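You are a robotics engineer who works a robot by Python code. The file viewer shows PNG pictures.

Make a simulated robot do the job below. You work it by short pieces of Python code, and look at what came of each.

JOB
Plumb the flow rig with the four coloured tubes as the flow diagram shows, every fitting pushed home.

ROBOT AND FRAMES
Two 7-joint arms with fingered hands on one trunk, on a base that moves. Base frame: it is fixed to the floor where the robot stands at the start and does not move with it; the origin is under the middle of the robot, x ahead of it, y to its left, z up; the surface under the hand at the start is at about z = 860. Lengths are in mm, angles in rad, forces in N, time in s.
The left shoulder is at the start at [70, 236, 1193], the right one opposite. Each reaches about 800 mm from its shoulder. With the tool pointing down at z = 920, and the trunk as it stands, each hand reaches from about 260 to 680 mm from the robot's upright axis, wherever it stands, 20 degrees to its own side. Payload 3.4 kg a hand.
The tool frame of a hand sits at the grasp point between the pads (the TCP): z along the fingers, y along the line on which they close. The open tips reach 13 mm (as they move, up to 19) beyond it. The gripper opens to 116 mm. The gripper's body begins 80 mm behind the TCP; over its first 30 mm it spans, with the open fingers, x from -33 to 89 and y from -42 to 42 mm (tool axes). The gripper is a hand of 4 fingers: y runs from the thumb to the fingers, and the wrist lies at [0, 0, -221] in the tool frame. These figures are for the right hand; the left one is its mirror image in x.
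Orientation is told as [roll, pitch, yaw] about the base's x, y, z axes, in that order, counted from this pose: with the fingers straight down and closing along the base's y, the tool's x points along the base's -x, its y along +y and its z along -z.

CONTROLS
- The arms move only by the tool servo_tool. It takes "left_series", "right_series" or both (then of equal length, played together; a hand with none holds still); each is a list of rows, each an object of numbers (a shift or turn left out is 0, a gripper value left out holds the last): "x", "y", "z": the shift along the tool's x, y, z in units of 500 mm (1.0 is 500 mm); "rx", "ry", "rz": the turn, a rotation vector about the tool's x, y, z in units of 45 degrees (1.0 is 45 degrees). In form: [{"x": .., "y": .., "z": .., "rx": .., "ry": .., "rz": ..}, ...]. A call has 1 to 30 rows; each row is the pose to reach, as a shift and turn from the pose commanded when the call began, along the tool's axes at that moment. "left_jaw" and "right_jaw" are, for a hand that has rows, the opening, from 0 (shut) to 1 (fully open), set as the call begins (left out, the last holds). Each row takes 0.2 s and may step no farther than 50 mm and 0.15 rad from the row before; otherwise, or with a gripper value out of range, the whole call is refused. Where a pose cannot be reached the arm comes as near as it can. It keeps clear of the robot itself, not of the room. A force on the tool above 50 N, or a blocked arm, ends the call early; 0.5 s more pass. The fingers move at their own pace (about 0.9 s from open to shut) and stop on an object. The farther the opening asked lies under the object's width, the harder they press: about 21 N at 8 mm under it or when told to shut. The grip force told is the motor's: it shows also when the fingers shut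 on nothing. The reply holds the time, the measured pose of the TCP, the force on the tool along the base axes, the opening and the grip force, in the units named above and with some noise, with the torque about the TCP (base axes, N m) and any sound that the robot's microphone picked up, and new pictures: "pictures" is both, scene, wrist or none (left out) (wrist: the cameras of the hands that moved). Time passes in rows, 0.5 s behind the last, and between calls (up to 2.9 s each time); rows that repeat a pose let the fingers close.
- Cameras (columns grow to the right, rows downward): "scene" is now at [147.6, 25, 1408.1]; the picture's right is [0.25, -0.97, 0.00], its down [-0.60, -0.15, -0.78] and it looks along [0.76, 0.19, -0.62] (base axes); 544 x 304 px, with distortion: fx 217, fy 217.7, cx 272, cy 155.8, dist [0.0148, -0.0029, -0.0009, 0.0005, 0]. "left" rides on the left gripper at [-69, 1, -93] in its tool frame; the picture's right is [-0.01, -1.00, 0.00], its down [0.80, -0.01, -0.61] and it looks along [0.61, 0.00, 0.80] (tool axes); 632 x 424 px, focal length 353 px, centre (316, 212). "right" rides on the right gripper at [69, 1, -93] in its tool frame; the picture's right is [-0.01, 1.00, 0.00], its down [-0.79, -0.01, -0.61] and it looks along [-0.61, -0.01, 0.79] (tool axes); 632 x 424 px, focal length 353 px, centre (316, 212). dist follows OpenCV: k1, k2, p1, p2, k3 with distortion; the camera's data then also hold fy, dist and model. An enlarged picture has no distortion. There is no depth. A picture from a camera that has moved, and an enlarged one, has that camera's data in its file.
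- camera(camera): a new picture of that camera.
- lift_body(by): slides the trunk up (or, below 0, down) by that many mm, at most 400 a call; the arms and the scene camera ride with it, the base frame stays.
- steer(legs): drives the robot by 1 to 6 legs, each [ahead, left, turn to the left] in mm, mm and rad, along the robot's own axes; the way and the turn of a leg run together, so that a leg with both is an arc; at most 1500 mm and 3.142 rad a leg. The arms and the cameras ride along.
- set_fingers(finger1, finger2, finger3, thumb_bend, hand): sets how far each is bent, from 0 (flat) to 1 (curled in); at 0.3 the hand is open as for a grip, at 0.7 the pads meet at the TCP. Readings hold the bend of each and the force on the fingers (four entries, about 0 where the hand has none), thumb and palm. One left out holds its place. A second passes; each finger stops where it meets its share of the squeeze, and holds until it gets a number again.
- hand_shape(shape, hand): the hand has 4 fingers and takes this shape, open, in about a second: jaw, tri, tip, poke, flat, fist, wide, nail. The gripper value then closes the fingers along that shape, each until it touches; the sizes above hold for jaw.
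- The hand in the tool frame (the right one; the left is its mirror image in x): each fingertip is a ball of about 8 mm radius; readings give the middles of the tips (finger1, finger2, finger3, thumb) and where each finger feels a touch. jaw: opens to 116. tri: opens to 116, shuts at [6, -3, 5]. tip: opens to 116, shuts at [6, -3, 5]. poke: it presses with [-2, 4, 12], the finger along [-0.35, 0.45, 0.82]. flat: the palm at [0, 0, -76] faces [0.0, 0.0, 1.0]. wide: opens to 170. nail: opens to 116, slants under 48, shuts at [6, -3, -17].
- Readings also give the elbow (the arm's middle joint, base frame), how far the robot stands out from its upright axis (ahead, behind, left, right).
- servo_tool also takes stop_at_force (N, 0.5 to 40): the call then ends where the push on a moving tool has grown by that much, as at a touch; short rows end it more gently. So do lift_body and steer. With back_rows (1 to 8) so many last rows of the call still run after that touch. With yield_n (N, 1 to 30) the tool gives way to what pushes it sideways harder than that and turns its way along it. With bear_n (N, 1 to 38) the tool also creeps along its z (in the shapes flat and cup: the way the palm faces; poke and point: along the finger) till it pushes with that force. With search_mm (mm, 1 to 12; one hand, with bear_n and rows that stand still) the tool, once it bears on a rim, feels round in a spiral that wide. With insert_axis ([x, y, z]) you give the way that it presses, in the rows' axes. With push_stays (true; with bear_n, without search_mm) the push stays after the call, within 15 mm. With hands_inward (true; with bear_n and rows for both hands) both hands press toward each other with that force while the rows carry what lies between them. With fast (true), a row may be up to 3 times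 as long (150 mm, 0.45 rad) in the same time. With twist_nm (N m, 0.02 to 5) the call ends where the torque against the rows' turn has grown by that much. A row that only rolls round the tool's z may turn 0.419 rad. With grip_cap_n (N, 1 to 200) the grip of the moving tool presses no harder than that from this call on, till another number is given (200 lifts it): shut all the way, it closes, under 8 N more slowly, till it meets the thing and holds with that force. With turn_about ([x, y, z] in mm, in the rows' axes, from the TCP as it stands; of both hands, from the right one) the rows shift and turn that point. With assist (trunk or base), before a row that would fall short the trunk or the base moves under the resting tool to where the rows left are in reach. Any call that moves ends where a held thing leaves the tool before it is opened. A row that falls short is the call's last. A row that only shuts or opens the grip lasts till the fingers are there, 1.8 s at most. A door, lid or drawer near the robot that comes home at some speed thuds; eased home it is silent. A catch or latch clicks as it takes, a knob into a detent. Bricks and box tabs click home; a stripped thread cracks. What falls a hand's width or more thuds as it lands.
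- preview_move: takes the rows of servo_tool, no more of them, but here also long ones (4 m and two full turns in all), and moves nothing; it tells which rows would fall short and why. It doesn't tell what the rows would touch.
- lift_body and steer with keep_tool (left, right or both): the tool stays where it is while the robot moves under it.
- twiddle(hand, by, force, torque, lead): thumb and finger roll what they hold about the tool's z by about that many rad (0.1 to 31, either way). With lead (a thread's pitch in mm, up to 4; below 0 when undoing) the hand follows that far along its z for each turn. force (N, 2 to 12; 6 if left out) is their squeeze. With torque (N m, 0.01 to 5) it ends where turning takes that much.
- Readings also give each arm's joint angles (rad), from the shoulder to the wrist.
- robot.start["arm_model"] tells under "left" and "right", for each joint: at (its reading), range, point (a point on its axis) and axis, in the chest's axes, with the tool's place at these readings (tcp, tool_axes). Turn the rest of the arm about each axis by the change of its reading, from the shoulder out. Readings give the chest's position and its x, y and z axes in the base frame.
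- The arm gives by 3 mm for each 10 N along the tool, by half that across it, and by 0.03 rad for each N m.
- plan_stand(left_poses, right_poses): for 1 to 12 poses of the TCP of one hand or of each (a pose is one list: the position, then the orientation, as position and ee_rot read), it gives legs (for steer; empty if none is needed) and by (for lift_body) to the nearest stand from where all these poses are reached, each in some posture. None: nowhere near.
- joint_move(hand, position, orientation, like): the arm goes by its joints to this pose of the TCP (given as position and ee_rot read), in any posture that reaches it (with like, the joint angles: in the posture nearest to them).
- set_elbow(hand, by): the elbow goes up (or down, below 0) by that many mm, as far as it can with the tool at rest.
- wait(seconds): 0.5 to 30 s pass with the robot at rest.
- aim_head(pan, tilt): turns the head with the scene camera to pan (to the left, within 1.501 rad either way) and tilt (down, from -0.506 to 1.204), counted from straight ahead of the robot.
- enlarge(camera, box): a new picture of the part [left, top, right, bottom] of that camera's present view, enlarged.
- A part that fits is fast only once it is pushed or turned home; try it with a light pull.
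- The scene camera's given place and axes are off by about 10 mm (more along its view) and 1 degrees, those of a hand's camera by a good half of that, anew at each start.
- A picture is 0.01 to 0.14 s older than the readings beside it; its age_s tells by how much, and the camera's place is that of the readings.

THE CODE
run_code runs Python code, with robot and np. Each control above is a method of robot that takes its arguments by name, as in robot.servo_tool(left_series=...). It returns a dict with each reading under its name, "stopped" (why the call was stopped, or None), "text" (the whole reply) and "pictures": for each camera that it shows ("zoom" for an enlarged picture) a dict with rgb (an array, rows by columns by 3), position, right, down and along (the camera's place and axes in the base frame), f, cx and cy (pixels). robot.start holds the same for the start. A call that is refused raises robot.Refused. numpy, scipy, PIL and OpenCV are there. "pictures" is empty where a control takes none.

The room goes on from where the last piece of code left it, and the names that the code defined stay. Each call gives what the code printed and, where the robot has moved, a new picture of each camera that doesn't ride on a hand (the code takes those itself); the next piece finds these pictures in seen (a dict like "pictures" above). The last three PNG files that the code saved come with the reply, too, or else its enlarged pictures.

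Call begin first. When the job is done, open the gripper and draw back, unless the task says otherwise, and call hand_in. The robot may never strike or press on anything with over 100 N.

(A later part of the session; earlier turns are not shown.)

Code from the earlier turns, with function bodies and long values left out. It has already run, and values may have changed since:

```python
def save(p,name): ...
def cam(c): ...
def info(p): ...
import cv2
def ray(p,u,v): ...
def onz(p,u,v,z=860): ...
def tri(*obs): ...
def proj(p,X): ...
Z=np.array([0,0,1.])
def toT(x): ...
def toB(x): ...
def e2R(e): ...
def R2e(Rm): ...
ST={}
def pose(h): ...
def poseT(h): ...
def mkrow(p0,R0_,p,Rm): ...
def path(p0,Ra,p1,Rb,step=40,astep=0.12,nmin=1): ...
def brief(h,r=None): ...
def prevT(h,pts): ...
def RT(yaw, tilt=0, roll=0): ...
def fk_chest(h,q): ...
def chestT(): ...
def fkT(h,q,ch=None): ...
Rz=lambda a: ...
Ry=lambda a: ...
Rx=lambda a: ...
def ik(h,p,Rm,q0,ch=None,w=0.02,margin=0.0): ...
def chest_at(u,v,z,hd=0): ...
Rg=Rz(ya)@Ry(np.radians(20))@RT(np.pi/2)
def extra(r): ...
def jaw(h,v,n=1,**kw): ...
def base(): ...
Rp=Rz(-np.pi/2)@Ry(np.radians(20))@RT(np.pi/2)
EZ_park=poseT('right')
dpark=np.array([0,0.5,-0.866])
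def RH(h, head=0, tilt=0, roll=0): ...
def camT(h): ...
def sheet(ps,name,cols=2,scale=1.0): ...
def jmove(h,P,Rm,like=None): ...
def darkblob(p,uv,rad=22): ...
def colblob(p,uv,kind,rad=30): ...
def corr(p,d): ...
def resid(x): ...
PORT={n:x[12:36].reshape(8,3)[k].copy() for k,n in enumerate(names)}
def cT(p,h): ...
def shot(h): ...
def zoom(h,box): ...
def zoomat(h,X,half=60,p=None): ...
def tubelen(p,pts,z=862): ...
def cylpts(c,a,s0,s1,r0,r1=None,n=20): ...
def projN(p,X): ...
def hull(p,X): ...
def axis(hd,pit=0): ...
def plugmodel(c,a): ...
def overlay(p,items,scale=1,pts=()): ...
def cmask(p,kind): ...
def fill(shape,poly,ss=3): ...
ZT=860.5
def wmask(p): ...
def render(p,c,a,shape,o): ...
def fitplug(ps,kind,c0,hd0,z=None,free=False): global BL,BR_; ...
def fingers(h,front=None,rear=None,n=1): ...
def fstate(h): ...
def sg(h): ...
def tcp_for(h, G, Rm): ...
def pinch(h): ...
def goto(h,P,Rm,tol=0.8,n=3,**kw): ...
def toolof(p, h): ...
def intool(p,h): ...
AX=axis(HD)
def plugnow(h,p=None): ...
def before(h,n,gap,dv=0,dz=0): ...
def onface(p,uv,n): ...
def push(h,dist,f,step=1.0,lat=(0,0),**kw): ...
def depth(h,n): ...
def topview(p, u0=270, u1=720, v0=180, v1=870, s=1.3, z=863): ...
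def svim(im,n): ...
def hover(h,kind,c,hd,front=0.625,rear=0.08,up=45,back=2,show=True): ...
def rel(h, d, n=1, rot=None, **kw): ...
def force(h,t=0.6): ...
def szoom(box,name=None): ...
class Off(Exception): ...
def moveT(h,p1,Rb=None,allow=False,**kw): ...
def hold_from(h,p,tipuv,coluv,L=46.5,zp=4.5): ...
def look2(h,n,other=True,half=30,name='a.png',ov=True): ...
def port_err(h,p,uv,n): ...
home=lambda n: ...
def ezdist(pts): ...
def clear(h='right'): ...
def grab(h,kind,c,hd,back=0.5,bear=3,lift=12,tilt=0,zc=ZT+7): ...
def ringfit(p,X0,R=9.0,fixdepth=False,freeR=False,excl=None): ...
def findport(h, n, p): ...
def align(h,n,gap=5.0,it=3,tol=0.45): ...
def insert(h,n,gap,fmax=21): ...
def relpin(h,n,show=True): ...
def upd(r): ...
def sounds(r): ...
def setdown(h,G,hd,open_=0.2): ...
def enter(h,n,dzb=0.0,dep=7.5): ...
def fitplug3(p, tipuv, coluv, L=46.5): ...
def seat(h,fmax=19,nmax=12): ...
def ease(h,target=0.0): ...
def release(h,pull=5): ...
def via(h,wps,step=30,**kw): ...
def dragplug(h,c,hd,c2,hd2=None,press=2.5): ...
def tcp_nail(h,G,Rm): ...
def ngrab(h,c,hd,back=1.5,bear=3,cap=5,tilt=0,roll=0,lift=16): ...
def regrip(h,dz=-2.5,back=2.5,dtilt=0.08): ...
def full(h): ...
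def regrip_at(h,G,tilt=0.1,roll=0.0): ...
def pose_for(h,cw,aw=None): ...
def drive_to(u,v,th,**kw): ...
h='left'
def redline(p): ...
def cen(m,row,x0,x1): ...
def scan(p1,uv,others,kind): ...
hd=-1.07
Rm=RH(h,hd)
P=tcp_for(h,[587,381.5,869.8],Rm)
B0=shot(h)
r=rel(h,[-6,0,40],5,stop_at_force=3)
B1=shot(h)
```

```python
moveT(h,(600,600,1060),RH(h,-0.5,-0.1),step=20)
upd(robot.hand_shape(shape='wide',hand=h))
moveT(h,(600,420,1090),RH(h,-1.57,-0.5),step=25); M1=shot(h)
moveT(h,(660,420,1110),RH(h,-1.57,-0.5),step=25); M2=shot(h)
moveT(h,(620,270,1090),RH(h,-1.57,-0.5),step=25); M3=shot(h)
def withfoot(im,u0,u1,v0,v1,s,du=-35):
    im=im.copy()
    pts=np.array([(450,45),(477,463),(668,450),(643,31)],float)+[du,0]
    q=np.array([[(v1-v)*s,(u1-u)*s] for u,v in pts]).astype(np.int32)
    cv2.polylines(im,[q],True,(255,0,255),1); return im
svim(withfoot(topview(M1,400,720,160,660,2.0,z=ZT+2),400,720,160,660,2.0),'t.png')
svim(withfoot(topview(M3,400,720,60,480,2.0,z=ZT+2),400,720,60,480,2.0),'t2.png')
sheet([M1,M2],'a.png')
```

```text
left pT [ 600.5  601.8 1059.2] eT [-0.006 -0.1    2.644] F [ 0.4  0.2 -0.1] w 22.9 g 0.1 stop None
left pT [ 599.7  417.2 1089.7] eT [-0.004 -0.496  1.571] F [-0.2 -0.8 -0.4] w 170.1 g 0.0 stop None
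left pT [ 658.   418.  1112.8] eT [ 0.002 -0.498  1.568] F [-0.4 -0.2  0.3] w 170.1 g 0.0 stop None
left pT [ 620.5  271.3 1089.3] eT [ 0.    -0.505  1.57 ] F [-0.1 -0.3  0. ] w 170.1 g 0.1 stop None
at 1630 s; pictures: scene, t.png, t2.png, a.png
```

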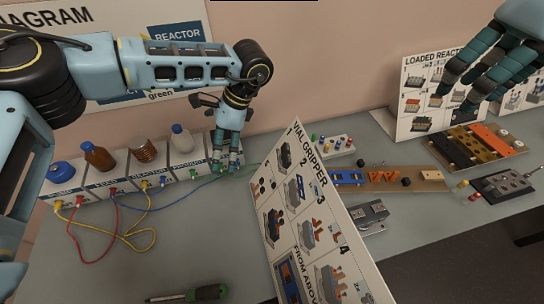

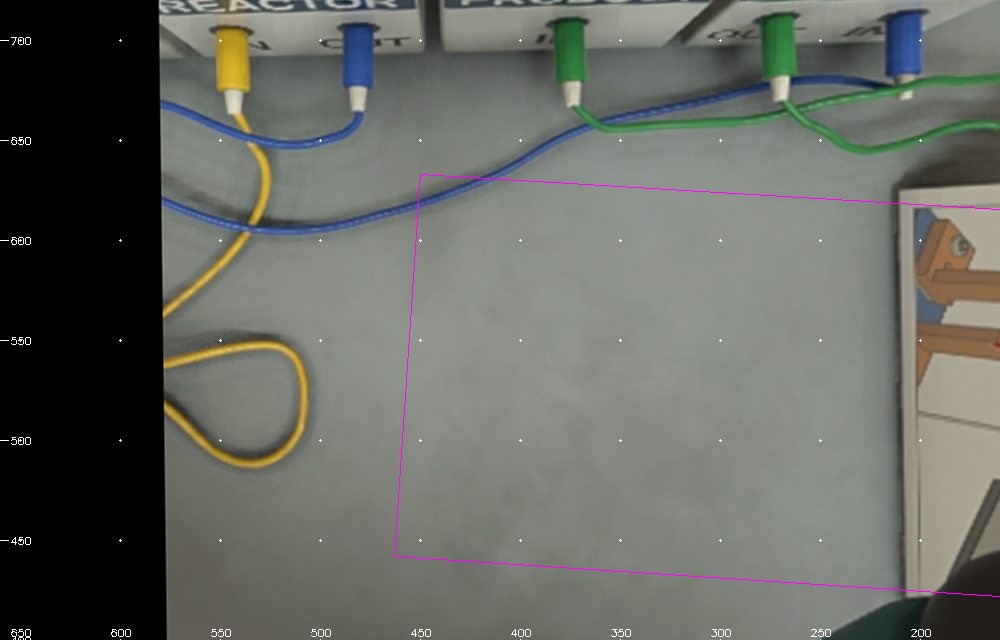

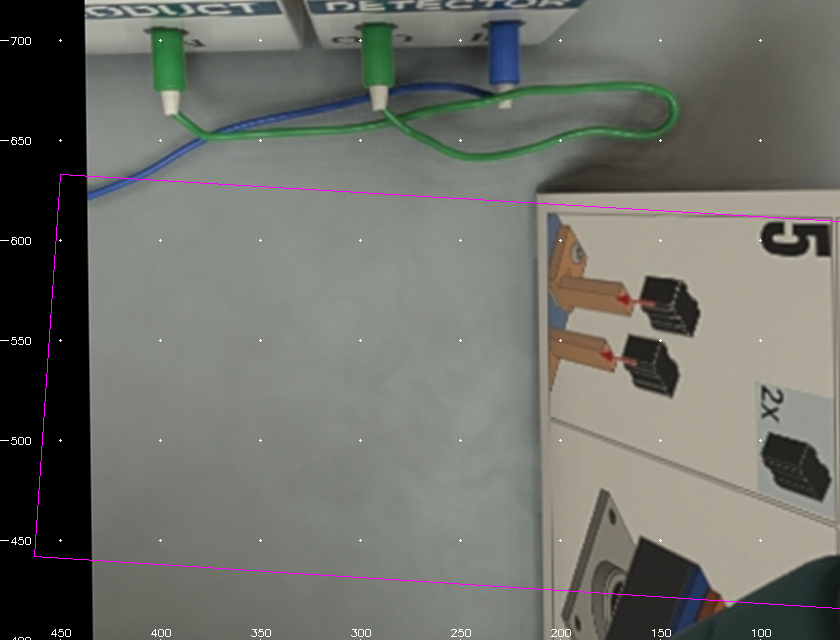

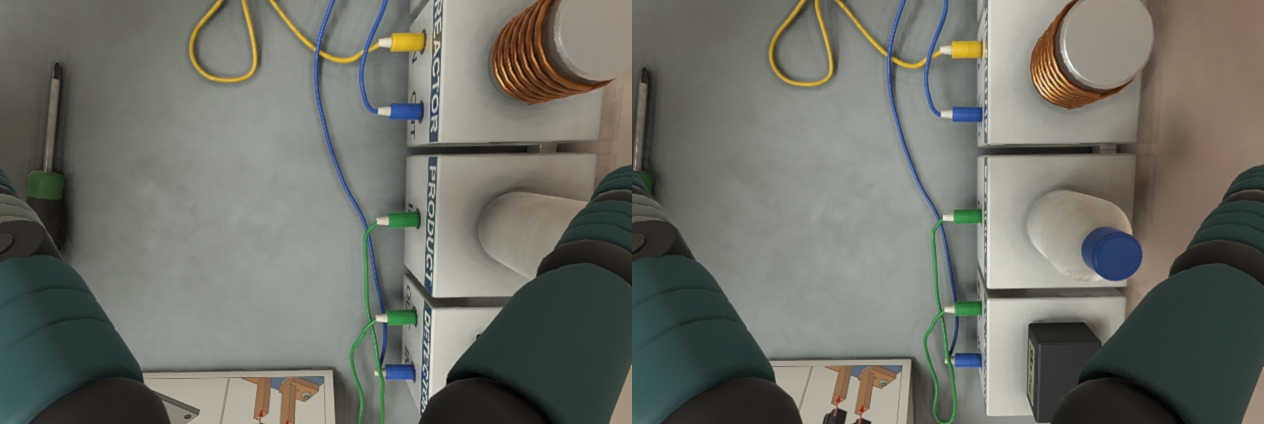

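```python
upd(robot.hand_shape(shape='jaw',hand=h)); jaw(h,0.03,n=5)
Rm=RH(h,-1.57)
moveT(h,(580,433,960),Rm,step=25); goto(h,np.array([590,433,885.]),Rm,step=12,stop_at_force=3)
r=rel(h,[0,0,-13],6,stop_at_force=2.0); brief(h,r); r=rel(h,[0,0,1.0],1)
r=rel(h,[55,0,0],12,stop_at_force=3); brief(h,r); B0=shot(h); upd(robot.wait(seconds=2))
r=rel(h,[-25,0,3],4); r=rel(h,[0,0,70],5); B1=shot(h)
sheet([B0,B1],'a.png'); svim(withfoot(topview(B1,560,700,330,540,4.0,z=ZT+2),560,700,330,540,4.0),'t.png')
```

```text
left pT [ 620.5  271.2 1089.3] eT [ 0.    -0.505  1.57 ] F [-0.3 -0.5 -0.6] w 1.4 g 0.1 stop None
left pT [580.7 434.1 958.4] eT [-0.001  0.001  1.576] F [ 0.9  0.4 -0.2] w 1.3 g 0.1 stop None
left pT [589.7 433.7 886. ] eT [-0.001  0.001  1.576] F [-0.1 -0.5  0.3] w 1.3 g 0.0 stop None
left pT [589.4 433.1 874.8] eT [-0.001  0.001  1.576] F [-0.1  0.2  0. ] w 1.3 g 0.0 stop stopped in row 6 (left hand): the force on the tool changed by as much as was asked; the commanded pose now lies on the row's line, as far along as the tool got
left pT [642.9 431.1 875.9] eT [-0.001  0.001  1.576] F [-0.8 -0.1  0.9] w 2.5 g 0.1 stop None
at 1653 s; pictures: scene, a.png, t.png
```

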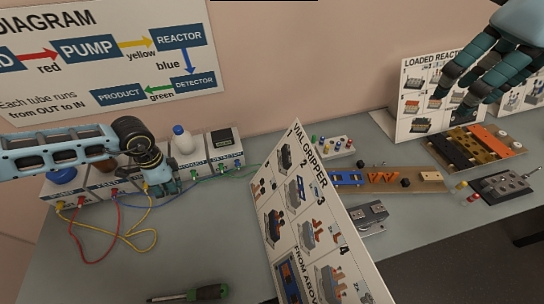

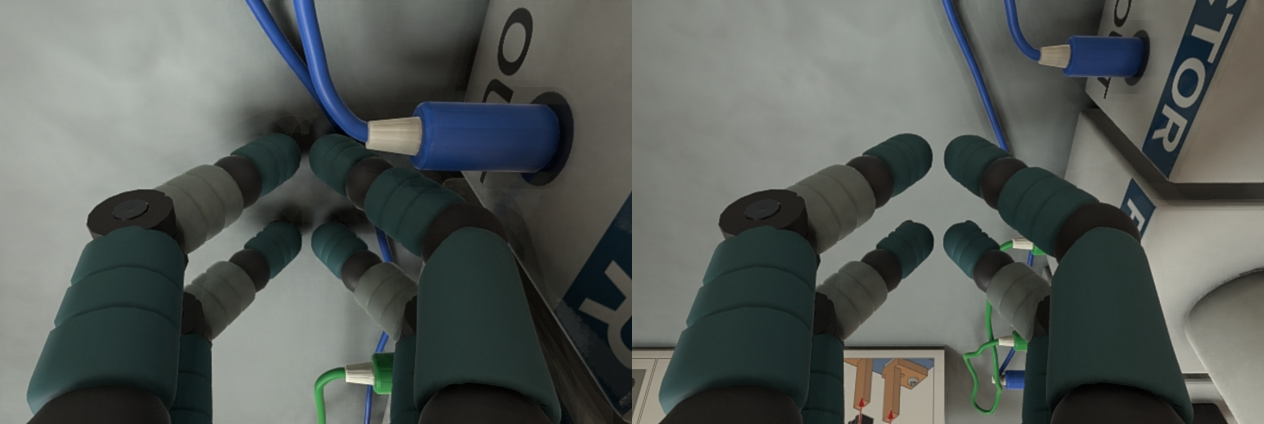

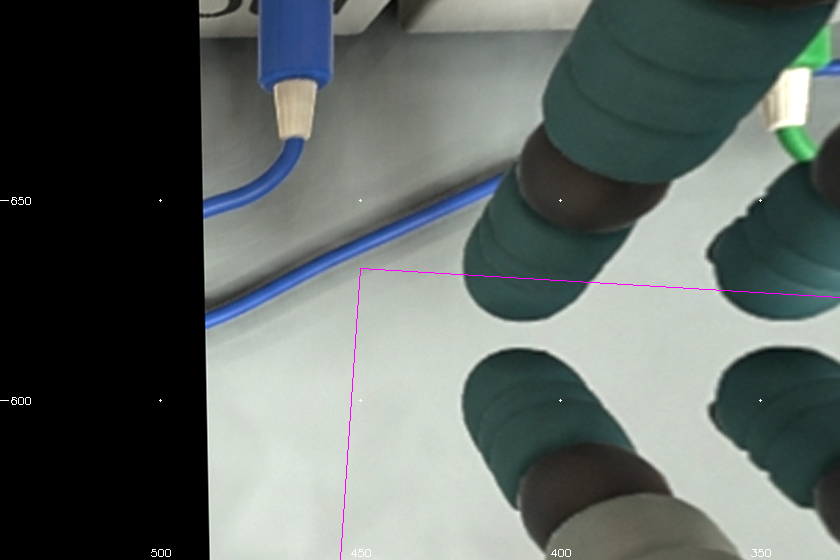

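```python
r=rel(h,[-40,20,120],5)
moveT(h,(520,560,1150),RH(h,-1.2),step=30)
r=upd(robot.lift_body(by=float(1406-ST['chest position'][2])))
r=drive_to(15,282,0); brief('left'); brief('right'); print(ST['left_joint angles'],ST['right_joint angles'],ST['right_shape'],clear('right'))
print(dpark, np.round(R2e(Rp),3), np.round(R2e(Rg),3))
q=np.array(ST['right_joint angles'])
Pp=EZ_park[0]
for P,Rm in [(Pp-np.array(dpark)*200,Rp),(Pp-np.array(dpark)*100,Rp),(Pp,Rp),(Pp+[0,41,20],Rp),(Pp+[0,41,130],Rp),(np.array([415,190,1215.]),Rz(0.75)@Rp),(np.array([415,240,1215.]),Rz(1.55)@Rp),(np.array([520,240,1215.]),Rz(1.55)@Rp),(np.array([525,240,1106.]),Rz(1.55)@Rp),(np.array([566,240,1085.]),Rz(1.55)@Rp)]:
    q,e,ea,pts=ik('right',P,Rm,q); print(np.round(P),np.round(q,2),round(e,1),round(ea,3),np.round(pts[3]))
r=upd(robot.aim_head(pan=-0.2,tilt=0.85))
```

```text
left pT [ 521.5  559.8 1147.6] eT [0.005 0.006 1.946] F [0.1 0.6 0.4] w 2.2 g 0.0 stop None
base [105.9 285.4] -0.386 chest z 1409.7
None
base [ 22.2 282.2] 0.006 chest z 1409.3
left pT [ 300.7  691.1 1253.1] eT [0.007 0.001 2.335] F [ 0.1 -0.3  0.5] w 2.2 g 0.1 stop None
right pT [ 447.4   45.1 1423.4] eT [-0.003 -0.094  0.603] F [-0.2  0.   0.4] w 33.8 g 0.1 stop None
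[1.96, 1.941, -1.635, 2.34, -1.456, 1.881, 1.183] [2.187, 0.981, -1.573, 1.777, -1.136, 1.894, 1.855] jaw 307
[ 0.     0.5   -0.866] [0.349 0.    0.   ] [0.349 0.    1.511]
[ 412.  -19. 1259.] [ 1.96  1.5  -1.79  2.03 -1.17  1.53  2.12] 0.0 0.0 [ 140. -224. 1421.]
[ 412.   31. 1172.] [ 1.8   1.41 -1.91  2.12 -1.32  1.24  2.22] 0.0 0.0 [ 165. -219. 1416.]
[ 412.   81. 1086.] [ 1.62  1.22 -2.01  2.09 -1.5   0.96  2.35] 0.0 0.0 [ 215. -200. 1402.]
[ 412.  122. 1106.] [ 1.65  1.11 -1.97  2.12 -1.51  0.98  2.51] 0.0 0.0 [ 240. -186. 1409.]
[ 412.  122. 1216.] [ 1.85  1.17 -1.82  2.18 -1.28  1.22  2.53] 0.0 0.0 [ 224. -193. 1439.]
[ 415.  190. 1215.] [ 1.74  0.78 -1.72  1.9  -1.13  1.38  1.89] 0.0 0.0 [ 307. -124. 1441.]
[ 415.  240. 1215.] [ 1.7   0.41 -1.68  1.62 -1.13  1.63  1.22] 0.0 0.0 [ 355.  -34. 1439.]
[ 520.  240. 1215.] [ 1.67  0.15 -1.7   0.97 -1.16  1.76  0.86] 0.0 0.0 [ 368.   36. 1432.]
[ 525.  240. 1106.] [ 1.48  0.08 -1.78  0.84 -1.25  1.6   0.76] 0.0 0.0 [ 367.   53. 1379.]
[ 566.  240. 1085.] [ 1.39 -0.22 -1.8   0.2  -1.28  1.66  0.45] 7.8 0.019 [ 349.  135. 1356.]
at 1662 s; pictures: scene
```

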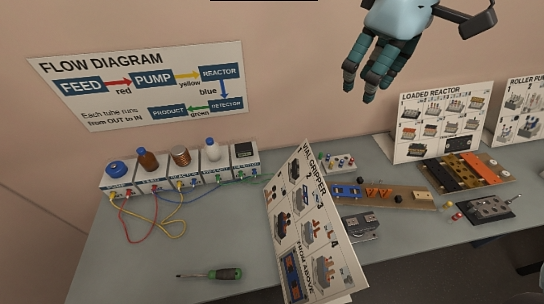

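```python
h='right'; dp=np.array(dpark,float)
jaw(h,0.55,n=3,grip_cap_n=200)
moveT(h,Pp-dp*200,Rp,step=30)
moveT(h,Pp-dp*90,Rp,step=20,stop_at_force=3); A0=shot(h)
sheet([A0,szoom([230,40,430,240])],'a.png'); print(ST['right_joint angles'],ST['right_fingertips'])
```

```text
right pT [ 444.3   44.2 1425.5] eT [-0.005 -0.096  0.603] F [-1.1 -0.   0.1] w 64.0 g 0.1 stop None
right pT [ 411.7  -18.3 1257.9] eT [ 0.353 -0.001  0.001] F [0.  0.  0.2] w 63.6 g 0.1 stop None
right pT [ 413.1   35.  1163.7] eT [0.351 0.    0.004] F [ 0.7 -0.1  0.4] w 63.6 g 0.1 stop None
[1.679, 1.4, -1.817, 2.114, -1.349, 1.218, 2.222] [[18.6, 40.2, 4.5], [-19.7, 40.2, 4.7], [-18.5, -40.9, 4.2], [19.3, -39.9, 6.0]]
at 1670 s; pictures: scene, a.png
```

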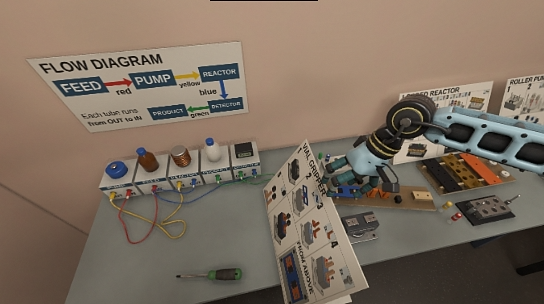

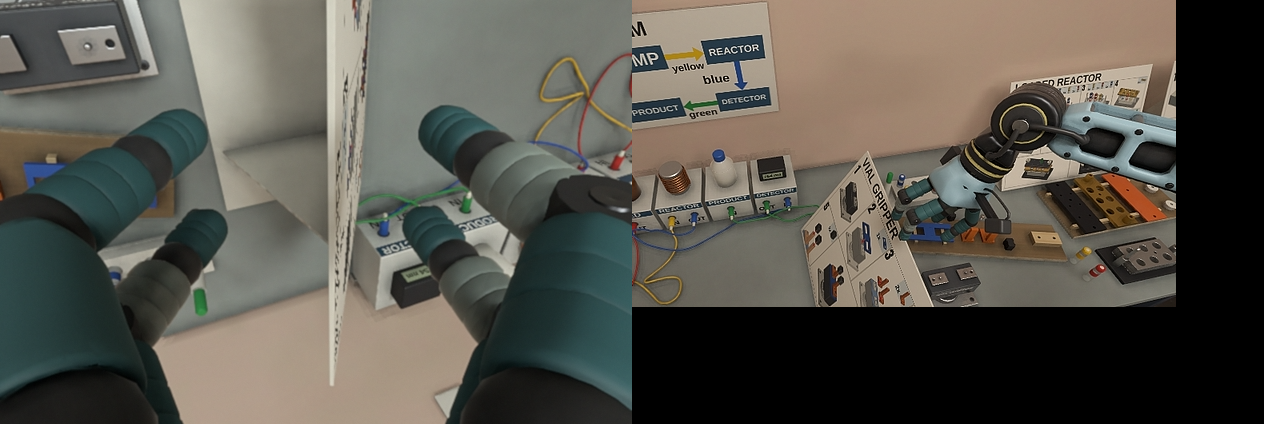

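```python
r=goto(h,Pp,Rp,step=10,stop_at_force=3); A0=shot(h)
if not r['stopped']:
    jaw(h,0.0,n=8); print(ST['right_fingertips'],ST['right_finger forces'])
    A1=shot(h)
    Ev=Pp[1]+261*np.sin(np.radians(29.5)); Ez=Pp[2]-261*np.cos(np.radians(29.5)); print(Ev,Ez)
    arc=lambda a:np.array([Pp[0],Ev-261*np.sin(np.radians(a)),Ez+261*np.cos(np.radians(a))])
    r=via(h,[(arc(a),Rp) for a in (27,24.5,22,20)]+[(arc(20)+[0,0,20],Rp)],step=5,stop_at_force=8)
    print(force(h,1.0),ST['right_finger forces'])
    sheet([A0,A1,shot(h),szoom([200,90,420,304])],'a.png')
```

```text
right pT [ 412.7   80.8 1085.7] eT [0.347 0.002 0.006] F [ 0.4 -0.  -1. ] w 63.6 g 0.0 stop None
right pT [ 412.4   80.7 1086.1] eT [0.352 0.004 0.005] F [ 0.5  0.6 -0.5] w 0.6 g 21.1 stop None
[[18.8, 5.2, 4.4], [-18.6, 5.7, 5.5], [-18.7, -6.1, 5.4], [18.1, -7.5, 3.1]] [18.3, 20.6, 20.3, 0.0, 19.3, 0.0]
209.66033752212263 858.6371633596862
right pT [ 414.5  120.5 1123.8] eT [ 0.35  -0.006 -0.005] F [-0.8  0.6 -2.6] w 0.8 g 21.1 stop None
[ 0.6   -0.608 -2.3  ] [17.0, 21.3, 21.8, 0.0, 17.2, 0.0]
at 1683 s; pictures: scene, a.png
```

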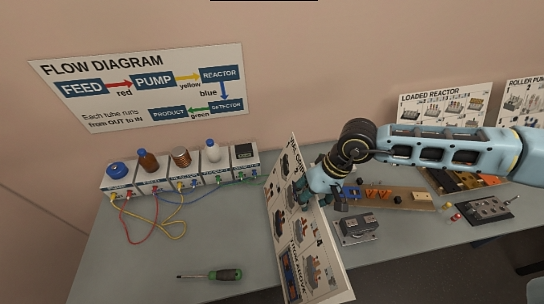

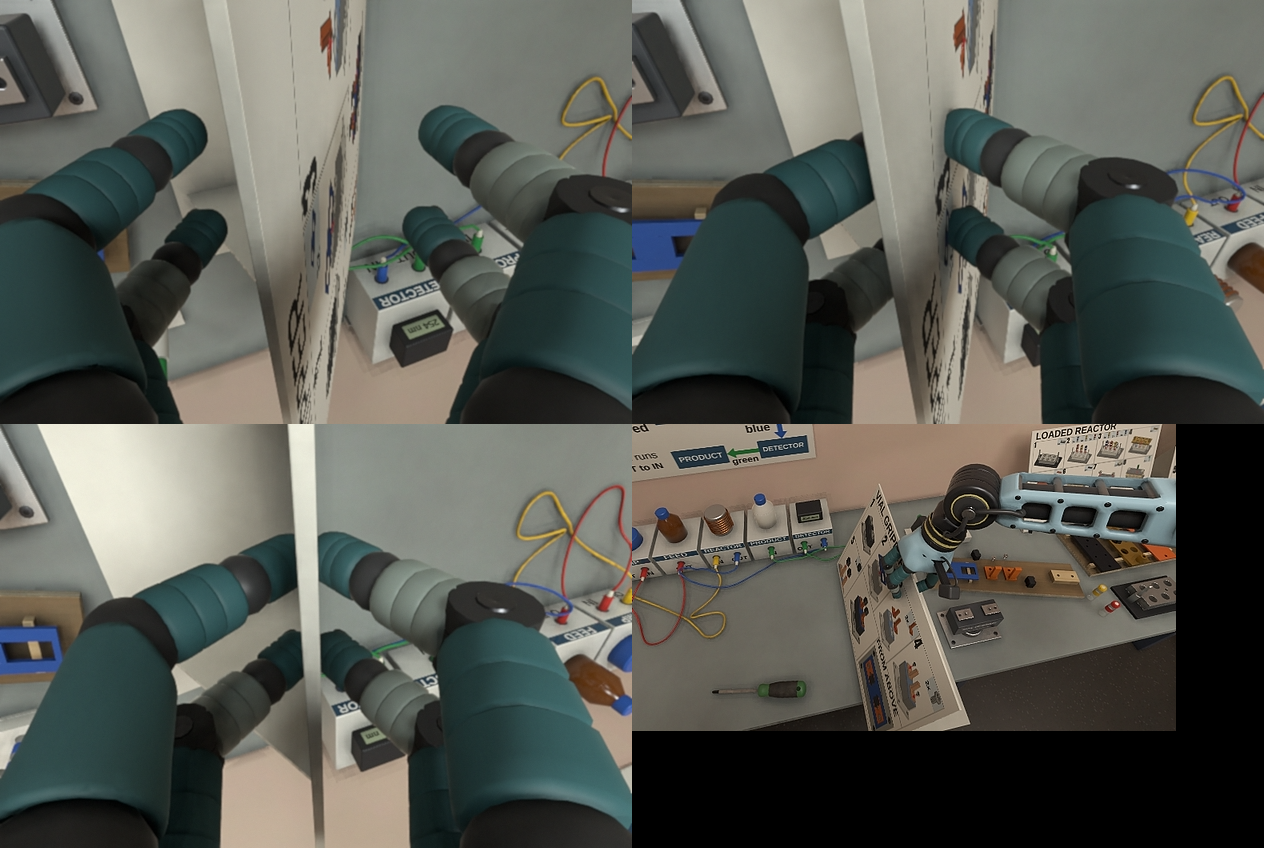

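```python
r=via(h,[((414,125,1220),Rp)],step=12,stop_at_force=6)
if not r['stopped']:
    W=[(np.array([415,125+115*k/6,1220.]),Rz(1.55*k/6)@Rp) for k in range(1,7)]
    p0,Ra=poseT(h); rows=[]; a,A_=p0,Ra
    for P,Rm in W: rows+=path(a,A_,P,Rm,10,0.055); a,A_=P,Rm
    print(len(rows))
    r=upd(robot.servo_tool(right_series=[mkrow(p0,Ra,p,Rm) for p,Rm in rows[:30]])); brief(h,r)
    if len(rows)>30: r=moveT(h,*W[-1],step=10,astep=0.055)
print(force(h,1.0),ST['right_finger forces'],ST['right_joint angles'])
r=upd(robot.aim_head(pan=0.0,tilt=0.85))
sheet([shot(h),szoom([100,60,440,304])],'a.png')
```

```text
right pT [ 411.7  125.8 1220.5] eT [ 0.35   0.003 -0.004] F [ 0.9 -0.1 -2.4] w 0.7 g 21.3 stop None
30
right pT [ 414.6  240.4 1218.4] eT [ 0.352 -0.003  1.552] F [ 0.8  0.  -2.6] w 0.0 g 20.7 stop None
[ 0.101  0.264 -3.   ] [14.8, 23.3, 23.7, 0.0, 15.3, 0.1] [1.651, 0.415, -1.639, 1.618, -1.169, 1.648, 1.23]
at 1697 s; pictures: scene, a.png
```

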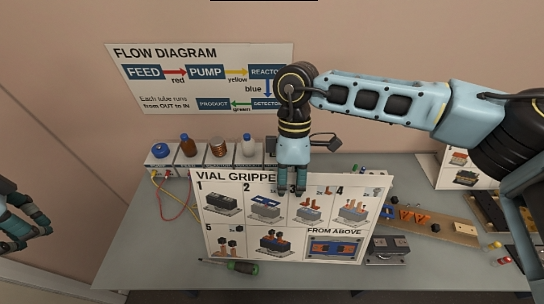

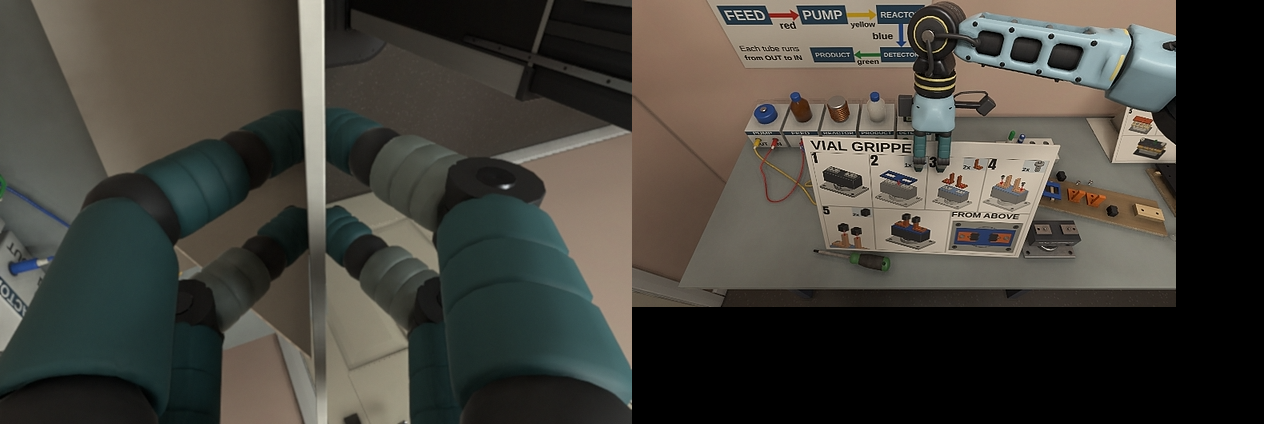

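```python
r=upd(robot.steer(legs=[[75,0,0]])); print(r['stopped']); base()
Rf=Rz(1.551)@Rp
r=moveT(h,(523,243,1190),Rf,step=10); r=moveT(h,(523,243,1122),Rf,step=8,stop_at_force=4); print(force(h,1.0),ST['right_joint angles'])
sheet([shot(h),szoom([120,80,420,304])],'a.png')
```

```text
None
base [ 92.7 282.2] 0.003 chest z 1417.7
right pT [ 525.7  243.3 1191.7] eT [ 0.351 -0.003  1.55 ] F [ 0.1  0.5 -3.3] w 0.0 g 20.8 stop None
right pT [ 523.2  243.5 1121.8] eT [ 0.351 -0.003  1.55 ] F [ 0.8 -0.3 -2.7] w 0.0 g 21.0 stop None
[-0.386  0.375 -2.3  ] [1.492, 0.307, -1.737, 1.381, -1.3, 1.538, 1.073]
at 1705 s; pictures: scene, a.png
```

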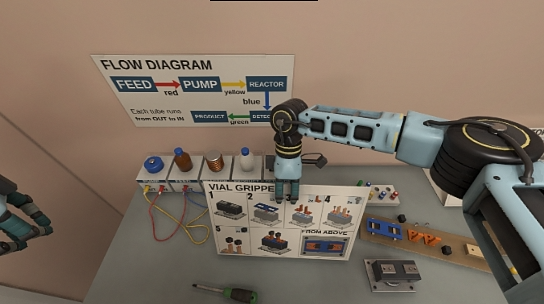

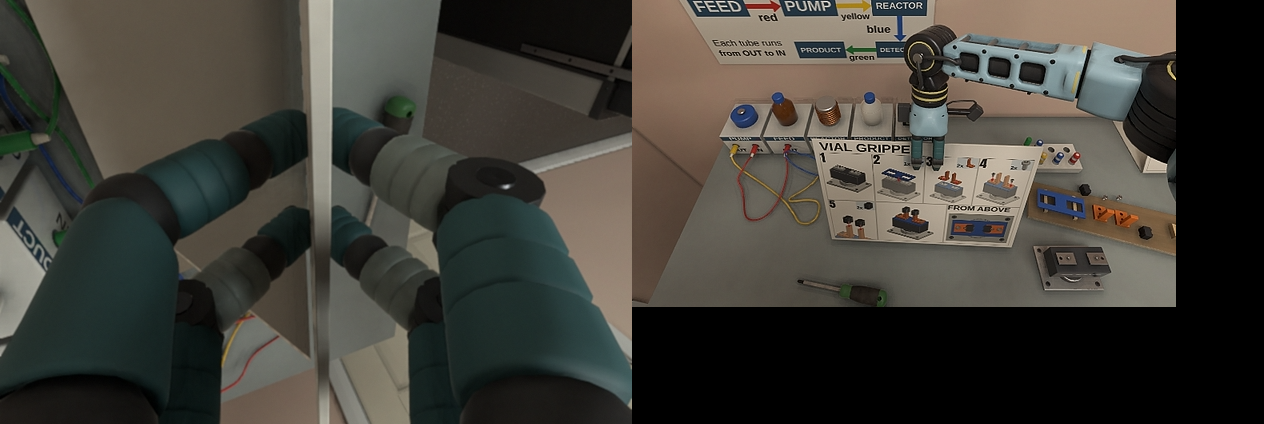

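```python
r=rel(h,[0,0,-24],12,stop_at_force=1.6); brief(h,r); F=force(h,1.0); Pt=poseT(h)[0]; print(F,Pt)
fw=axis(-0.02)
Rr=261+(Pt[2]-1104.5)*0.0
E=Pt-fw*261*np.sin(np.radians(20))-Z*261*np.cos(np.radians(20))
for a in (23,26,28,29.5):
    P=E+fw*261*np.sin(np.radians(a))+Z*261*np.cos(np.radians(a))
    r=moveT(h,P,Rf,step=4,quiet=True,stop_at_force=4); print(a,np.round(poseT(h)[0],1),np.round(force(h,0.6),1),r['stopped'])
    if r['stopped']: break
sheet([shot(h),szoom([120,80,420,304])],'a.png')
```

```text
right pT [ 523.1  244.6 1106.4] eT [0.352 0.007 1.551] F [ 0.3 -0.9 -0.7] w 0.0 g 20.8 stop stopped in row 10 (right hand): the force on the tool changed by as much as was asked; the commanded pose now lies on the row's line, as far along as the tool got
[ 0.864 -0.709 -0.6  ] [ 522.957  244.49  1106.4  ]
23 [ 535.3  243.4 1100.8] [-0.8 -0.7  0.1] None
26 [ 547.3  242.5 1096.8] [-0.4  0.1 -2. ] None
28 [ 557.5  244.2 1091.1] [ 0.5 -0.8 -0.3] None
29.5 [ 561.8  244.3 1088.1] [ 0.7  0.1 -0.1] None
at 1715 s; pictures: scene, a.png
```

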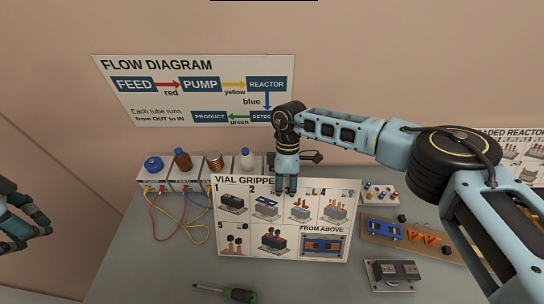

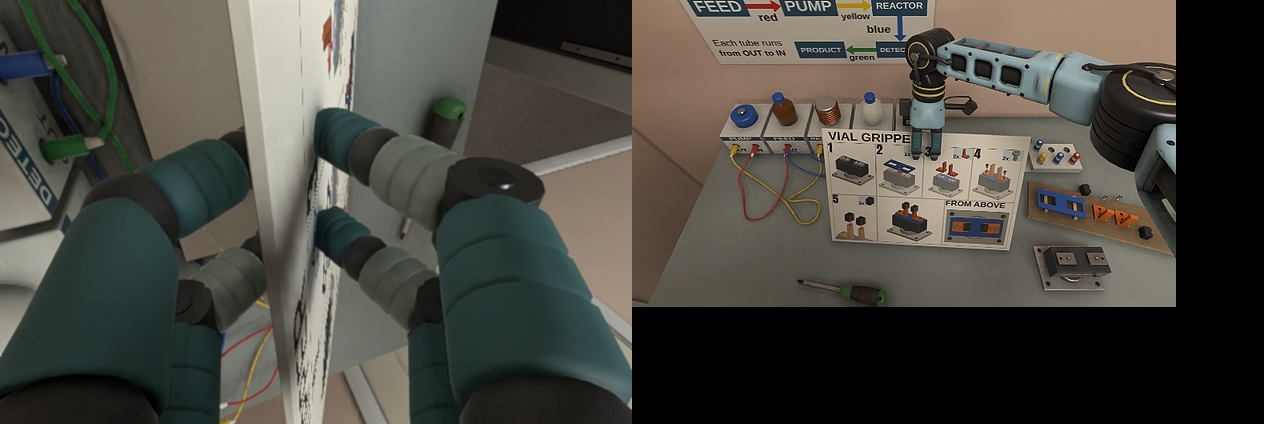

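```python
jaw(h,0.15,n=3); jaw(h,0.55,n=4); A0=shot(h)
d=Rz(1.551)@dp
r=rel(h,-d*110,10,stop_at_force=3); brief(h,r); A1=shot(h)
r=rel(h,[0,0,50],4); brief(h,r); print(ST['right_joint angles'])
sheet([A0,A1,shot(h)],'a.png')
```

```text
right pT [ 560.6  244.9 1088.9] eT [ 0.34  -0.007  1.545] F [-0.6 -0.2 -0.2] w 17.2 g 0.1 stop None
right pT [ 560.7  244.8 1088.9] eT [ 0.34  -0.007  1.545] F [0.  0.7 0.5] w 64.3 g 0.1 stop None
right pT [ 616.9  245.6 1183.4] eT [ 0.342 -0.006  1.547] F [-0.4 -0.2 -0.7] w 64.4 g 0.0 stop None
right pT [ 617.7  244.3 1232.9] eT [ 0.341 -0.005  1.544] F [ 0.1 -0.5 -0.3] w 64.4 g 0.1 stop None
[1.646, 0.037, -1.641, 0.735, -1.236, 1.827, 0.757]
at 1724 s; pictures: scene, a.png
```

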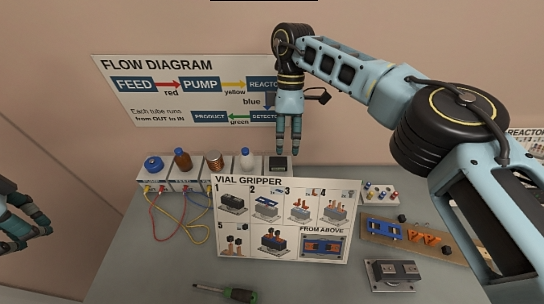

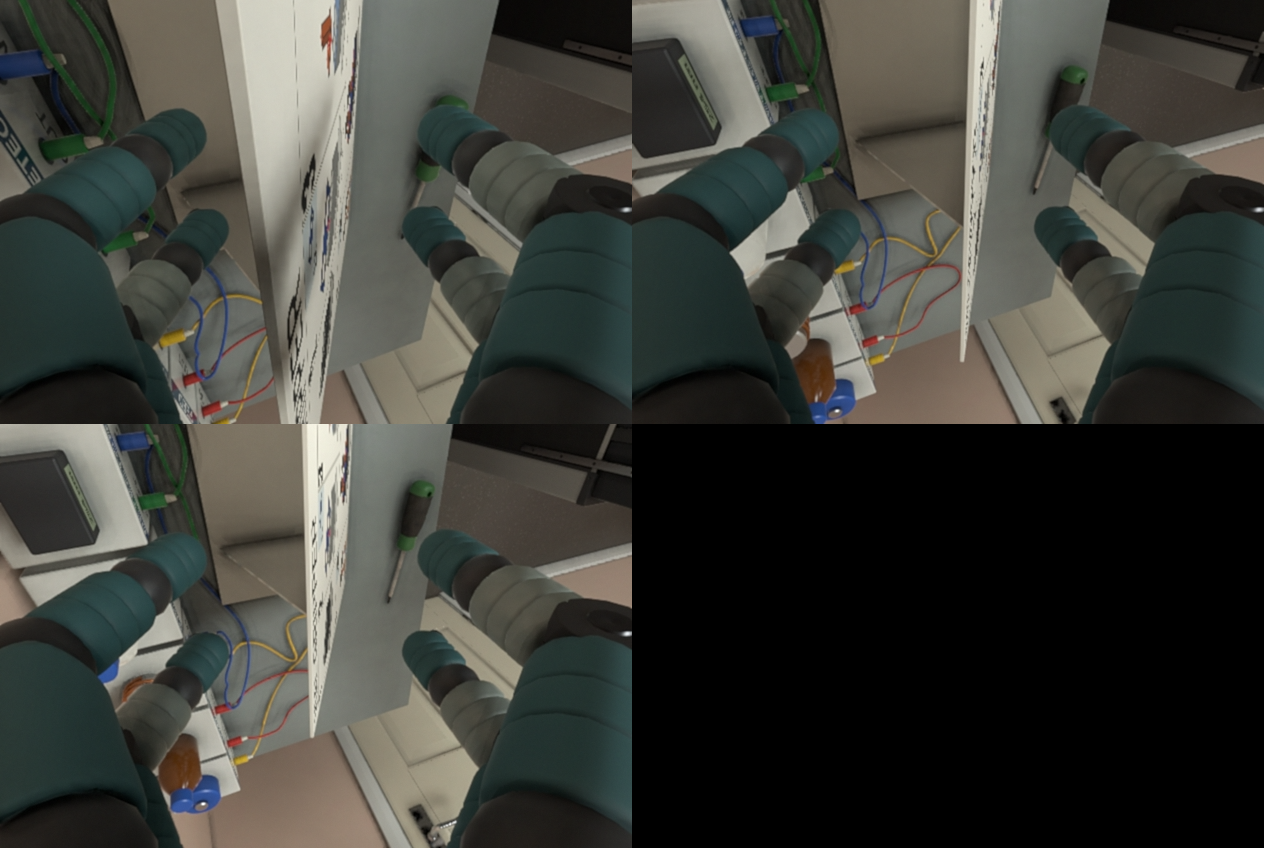

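```python
upd(robot.hand_shape(shape='wide',hand=h))
moveT(h,(640,170,1220),RH(h,1.57,0),step=20)
moveT(h,(684,150,1180),RH(h,1.57,-0.1),step=15,stop_at_force=3); print(ST['right_joint angles'])
A=shot(h); Zs=[zoomat(h,PORT[k]-AX*14,25,A) for k in ['DET_IN','DET_OUT','PROD_IN','REA_OUT','REA_IN','FEED_OUT','PUMP_IN','PUMP_OUT']]
sheet(Zs,'a.png',cols=4,scale=0.6); save(A,'l.png')
svim(withfoot(topview(A,400,720,100,660,1.8,z=ZT+2),400,720,100,660,1.8,du=0),'t.png')
```

```text
right pT [ 639.4  170.  1220.8] eT [-0.005  0.002  1.578] F [-0.5 -1.1  0. ] w 169.2 g 0.1 stop None
right pT [ 683.7  149.1 1181.2] eT [0.003 0.096 1.568] F [-0.3 -0.3  0.5] w 169.2 g 0.0 stop None
[1.634, 0.298, -1.747, 1.019, -1.508, 1.532, 0.719]
at 1729 s; pictures: scene, a.png, l.png, t.png
```

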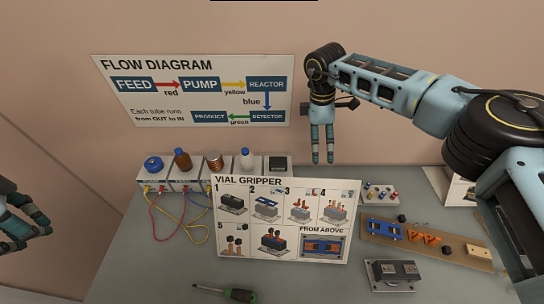

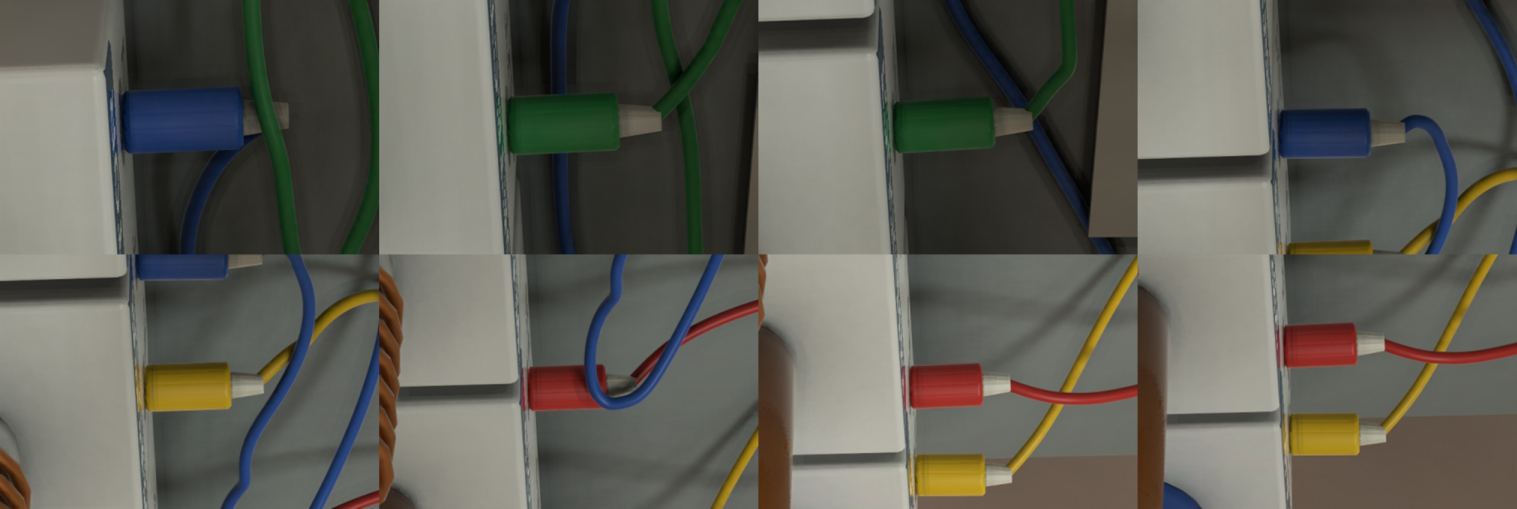

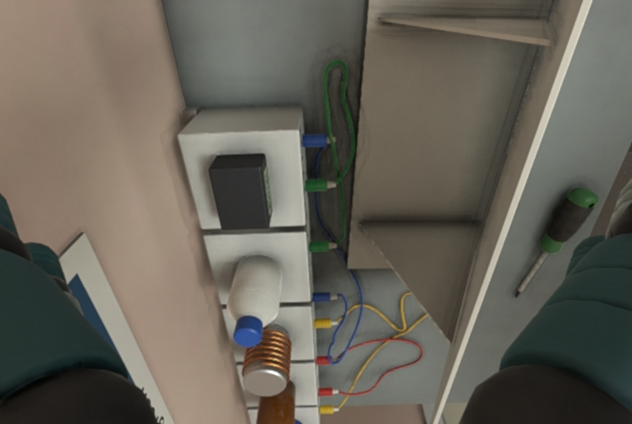

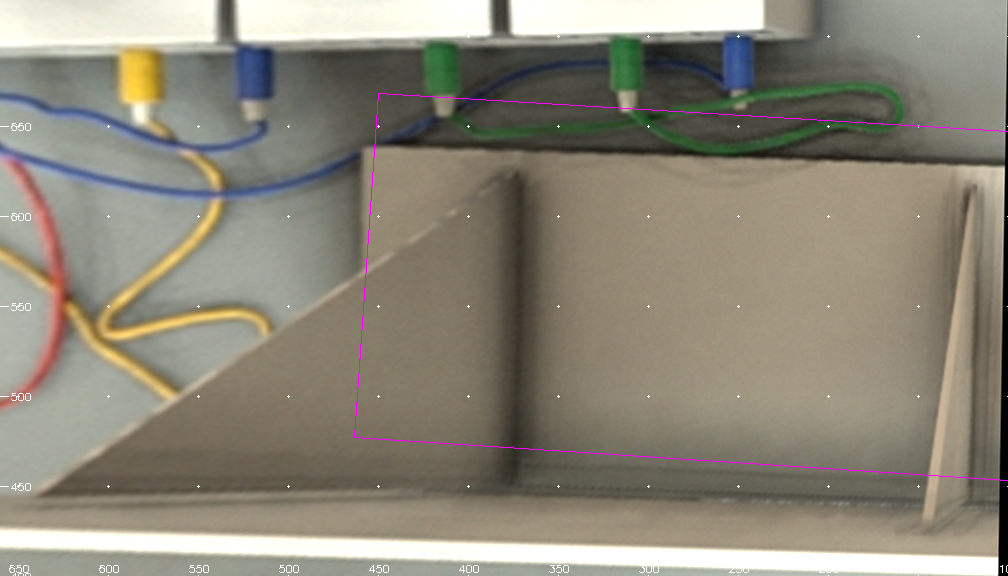

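```python
z=zoomat(h,[637,455,863],22,A); 
im=np.clip(np.asarray(z['rgb']).astype(float)*1.6,0,255).astype(np.uint8); svim(im,'z.png')
```

```text
at 1729 s; pictures: z.png
```

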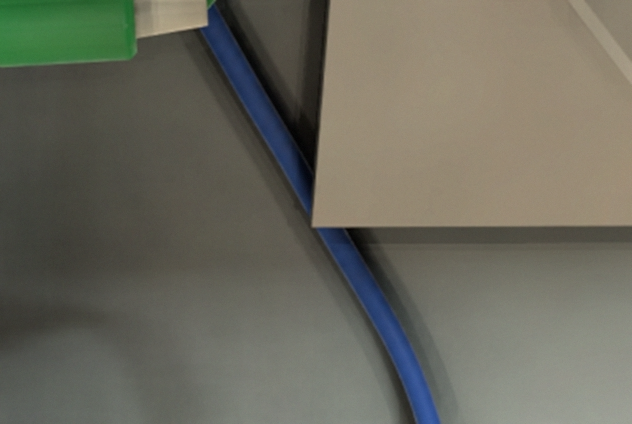

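```python
Pe=np.array([561.5,244.5,1088.0]); d=Rz(1.551)@dp
moveT(h,(630,200,1225),RH(h,1.57,0),step=15)
upd(robot.hand_shape(shape='jaw',hand=h)); jaw(h,0.55,n=5)
moveT(h,Pe-d*110+[0,0,30],Rf,step=15); moveT(h,Pe-d*90,Rf,step=10,stop_at_force=3)
r=goto(h,Pe,Rf,step=10,stop_at_force=3); A0=shot(h)
assert not r['stopped']
jaw(h,0.0,n=8); print(ST['right_finger forces']); A1=shot(h)
fw=axis(-0.02); P0=poseT(h)[0]
E=P0-fw*261*np.sin(np.radians(28.7))-Z*261*np.cos(np.radians(28.7))
arc=lambda E,fw,a:E+fw*261*np.sin(np.radians(a))+Z*261*np.cos(np.radians(a))
r=via(h,[(arc(E,fw,a),Rf) for a in (27,24.5,22,20)]+[(arc(E,fw,20)+[0,0,12],Rf)],step=5,stop_at_force=8)
print(E,force(h,1.0)); sheet([A0,A1,shot(h)],'a.png')
```

```text
right pT [ 630.3  199.8 1225.1] eT [-0.001  0.006  1.567] F [-0.5 -1.  -0.2] w 169.2 g 0.1 stop None
right pT [ 630.5  199.8 1224.6] eT [0.004 0.004 1.567] F [ 0.1  0.3 -1.2] w 63.1 g 0.0 stop None
right pT [ 617.3  243.8 1211. ] eT [0.35  0.003 1.552] F [0.1 0.6 0.2] w 63.2 g 0.0 stop None
right pT [ 605.8  242.8 1166.1] eT [ 0.35  -0.003  1.551] F [-0.5 -0.1  0.1] w 63.2 g 0.1 stop None
right pT [ 561.7  243.6 1088.6] eT [0.342 0.007 1.549] F [-0.5  0.4  0.3] w 63.2 g 0.0 stop None
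right pT [ 561.2  243.5 1088.4] eT [0.344 0.008 1.553] F [-0.4  0.   0.6] w 0.1 g 20.8 stop None
[20.2, 19.4, 18.2, 0.0, 21.4, 0.1]
right pT [ 525.2  243.4 1116.4] eT [ 0.35  -0.005  1.549] F [-0.4 -0.2 -3. ] w 0.1 g 20.5 stop None
[435.874 245.999 859.465] [ 0.214 -0.233 -2.7  ]
at 1751 s; pictures: scene, a.png
```

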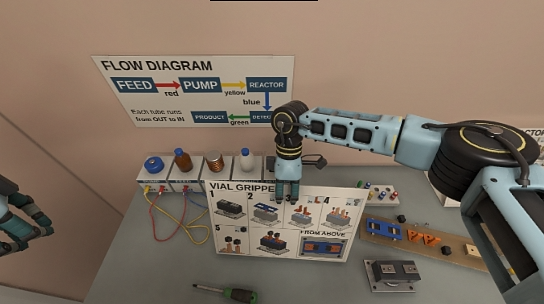

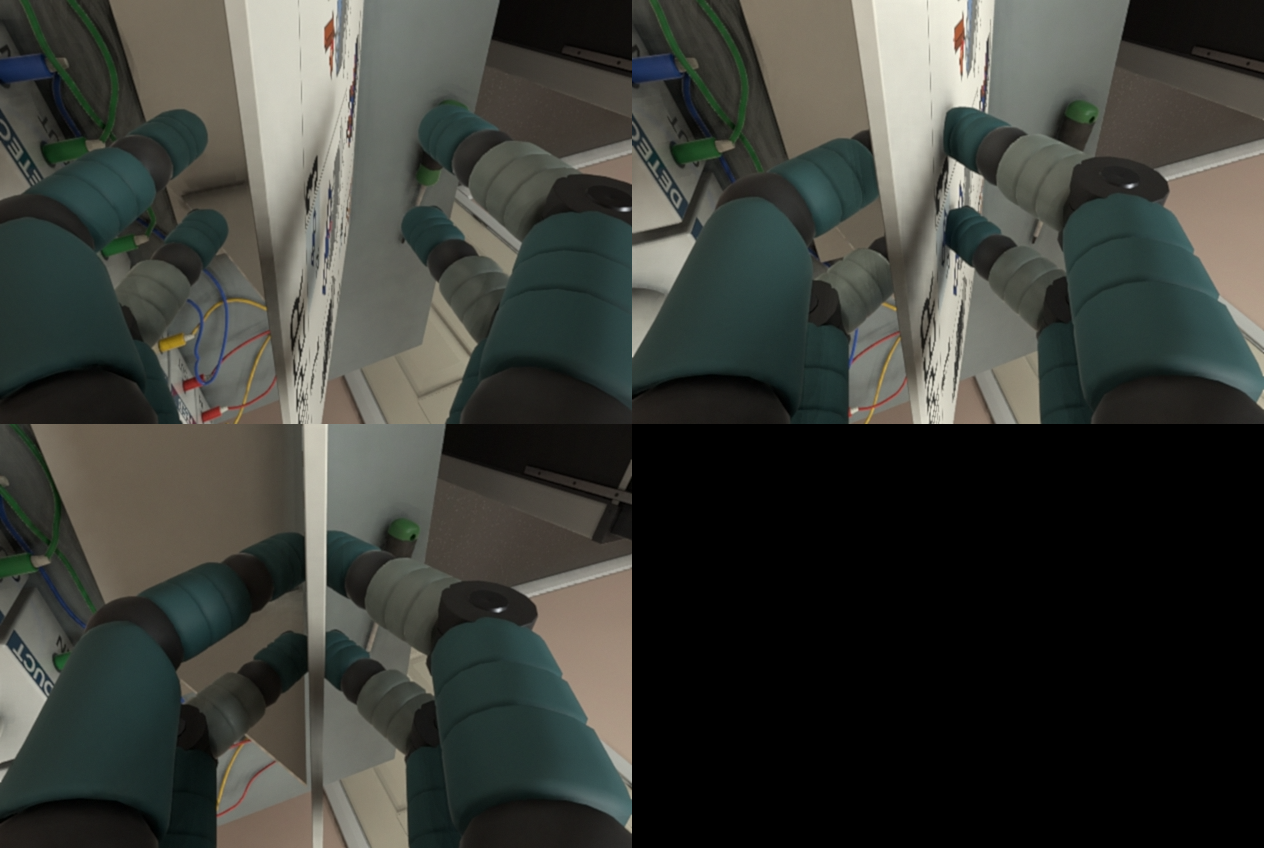

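```python
Rf=Rz(1.571)@Rp; fw=axis(0.0)
goto(h,np.array([518,237,1117.]),Rf,step=4); force(h,1.0)
r=rel(h,[0,0,-18],9,stop_at_force=1.6); brief(h,r); F=force(h,1.0); Pt=poseT(h)[0]; print(F,Pt)
E=Pt-fw*261*np.sin(np.radians(20))-Z*261*np.cos(np.radians(20))
for a in (23,26,28,29.7):
    r=moveT(h,arc(E,fw,a),Rf,step=4,quiet=True,stop_at_force=4); print(a,np.round(poseT(h)[0],1),np.round(force(h,0.6),1),r['stopped'])
    if r['stopped']: break
jaw(h,0.15,n=3); jaw(h,0.55,n=4)
d=Rz(1.571)@dp
r=rel(h,-d*110,10,stop_at_force=3); brief(h,r)
r=rel(h,[0,0,40],4)
upd(robot.hand_shape(shape='wide',hand=h))
moveT(h,(630,160,1220),RH(h,1.57,0),step=20)
moveT(h,(670,110,1185),RH(h,1.57,-0.25),step=15,stop_at_force=3)
A=shot(h); z=zoomat(h,[632,450,863],25,A); svim(np.clip(np.asarray(z['rgb']).astype(float)*1.6,0,255).astype(np.uint8),'z.png'); save(A,'l.png')
svim(withfoot(topview(A,400,720,0,560,1.8,z=ZT+3),400,720,0,560,1.8,du=0),'t.png')
```

```text
right pT [ 517.2  237.3 1116.6] eT [0.343 0.006 1.565] F [-0.4  0.2 -3.3] w 0.1 g 21.2 stop None
right pT [ 517.9  236.1 1107.1] eT [0.346 0.006 1.568] F [-0.1  0.1 -3. ] w 0.1 g 20.9 stop stopped in row 8 (right hand): the force on the tool changed by as much as was asked; the commanded pose now lies on the row's line, as far along as the tool got
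[-0.122  0.274 -2.6  ] [ 517.936  236.115 1107.3  ]
23 [ 530.3  236.2 1102.3] [ 1.5 -0.1  0.3] None
26 [ 543.8  237.1 1096. ] [ 0.8 -0.1  0. ] None
28 [ 551.6  235.7 1093.7] [ 0.1  0.2 -1.4] None
29.7 [ 557.5  236.8 1089.1] [1.2 0.8 2.2] None
right pT [ 557.2  237.  1089. ] eT [0.351 0.    1.575] F [0.4 0.1 0.5] w 17.6 g 0.0 stop None
right pT [ 557.   236.9 1088.9] eT [0.351 0.    1.575] F [-0.  -0.4  0.2] w 63.4 g 0.1 stop None
right pT [ 610.7  238.1 1182.7] eT [ 0.345 -0.002  1.566] F [ 0.2 -0.6 -0.4] w 63.4 g 0.0 stop None
right pT [ 630.2  158.9 1220.2] eT [ 0.    -0.002  1.57 ] F [ 0.1 -0.1  0.2] w 169.7 g 0.1 stop None
right pT [ 668.9  110.6 1185.1] eT [0.003 0.249 1.57 ] F [-0.1 -0.7  0. ] w 169.7 g 0.0 stop None
at 1778 s; pictures: scene, z.png, l.png, t.png
```

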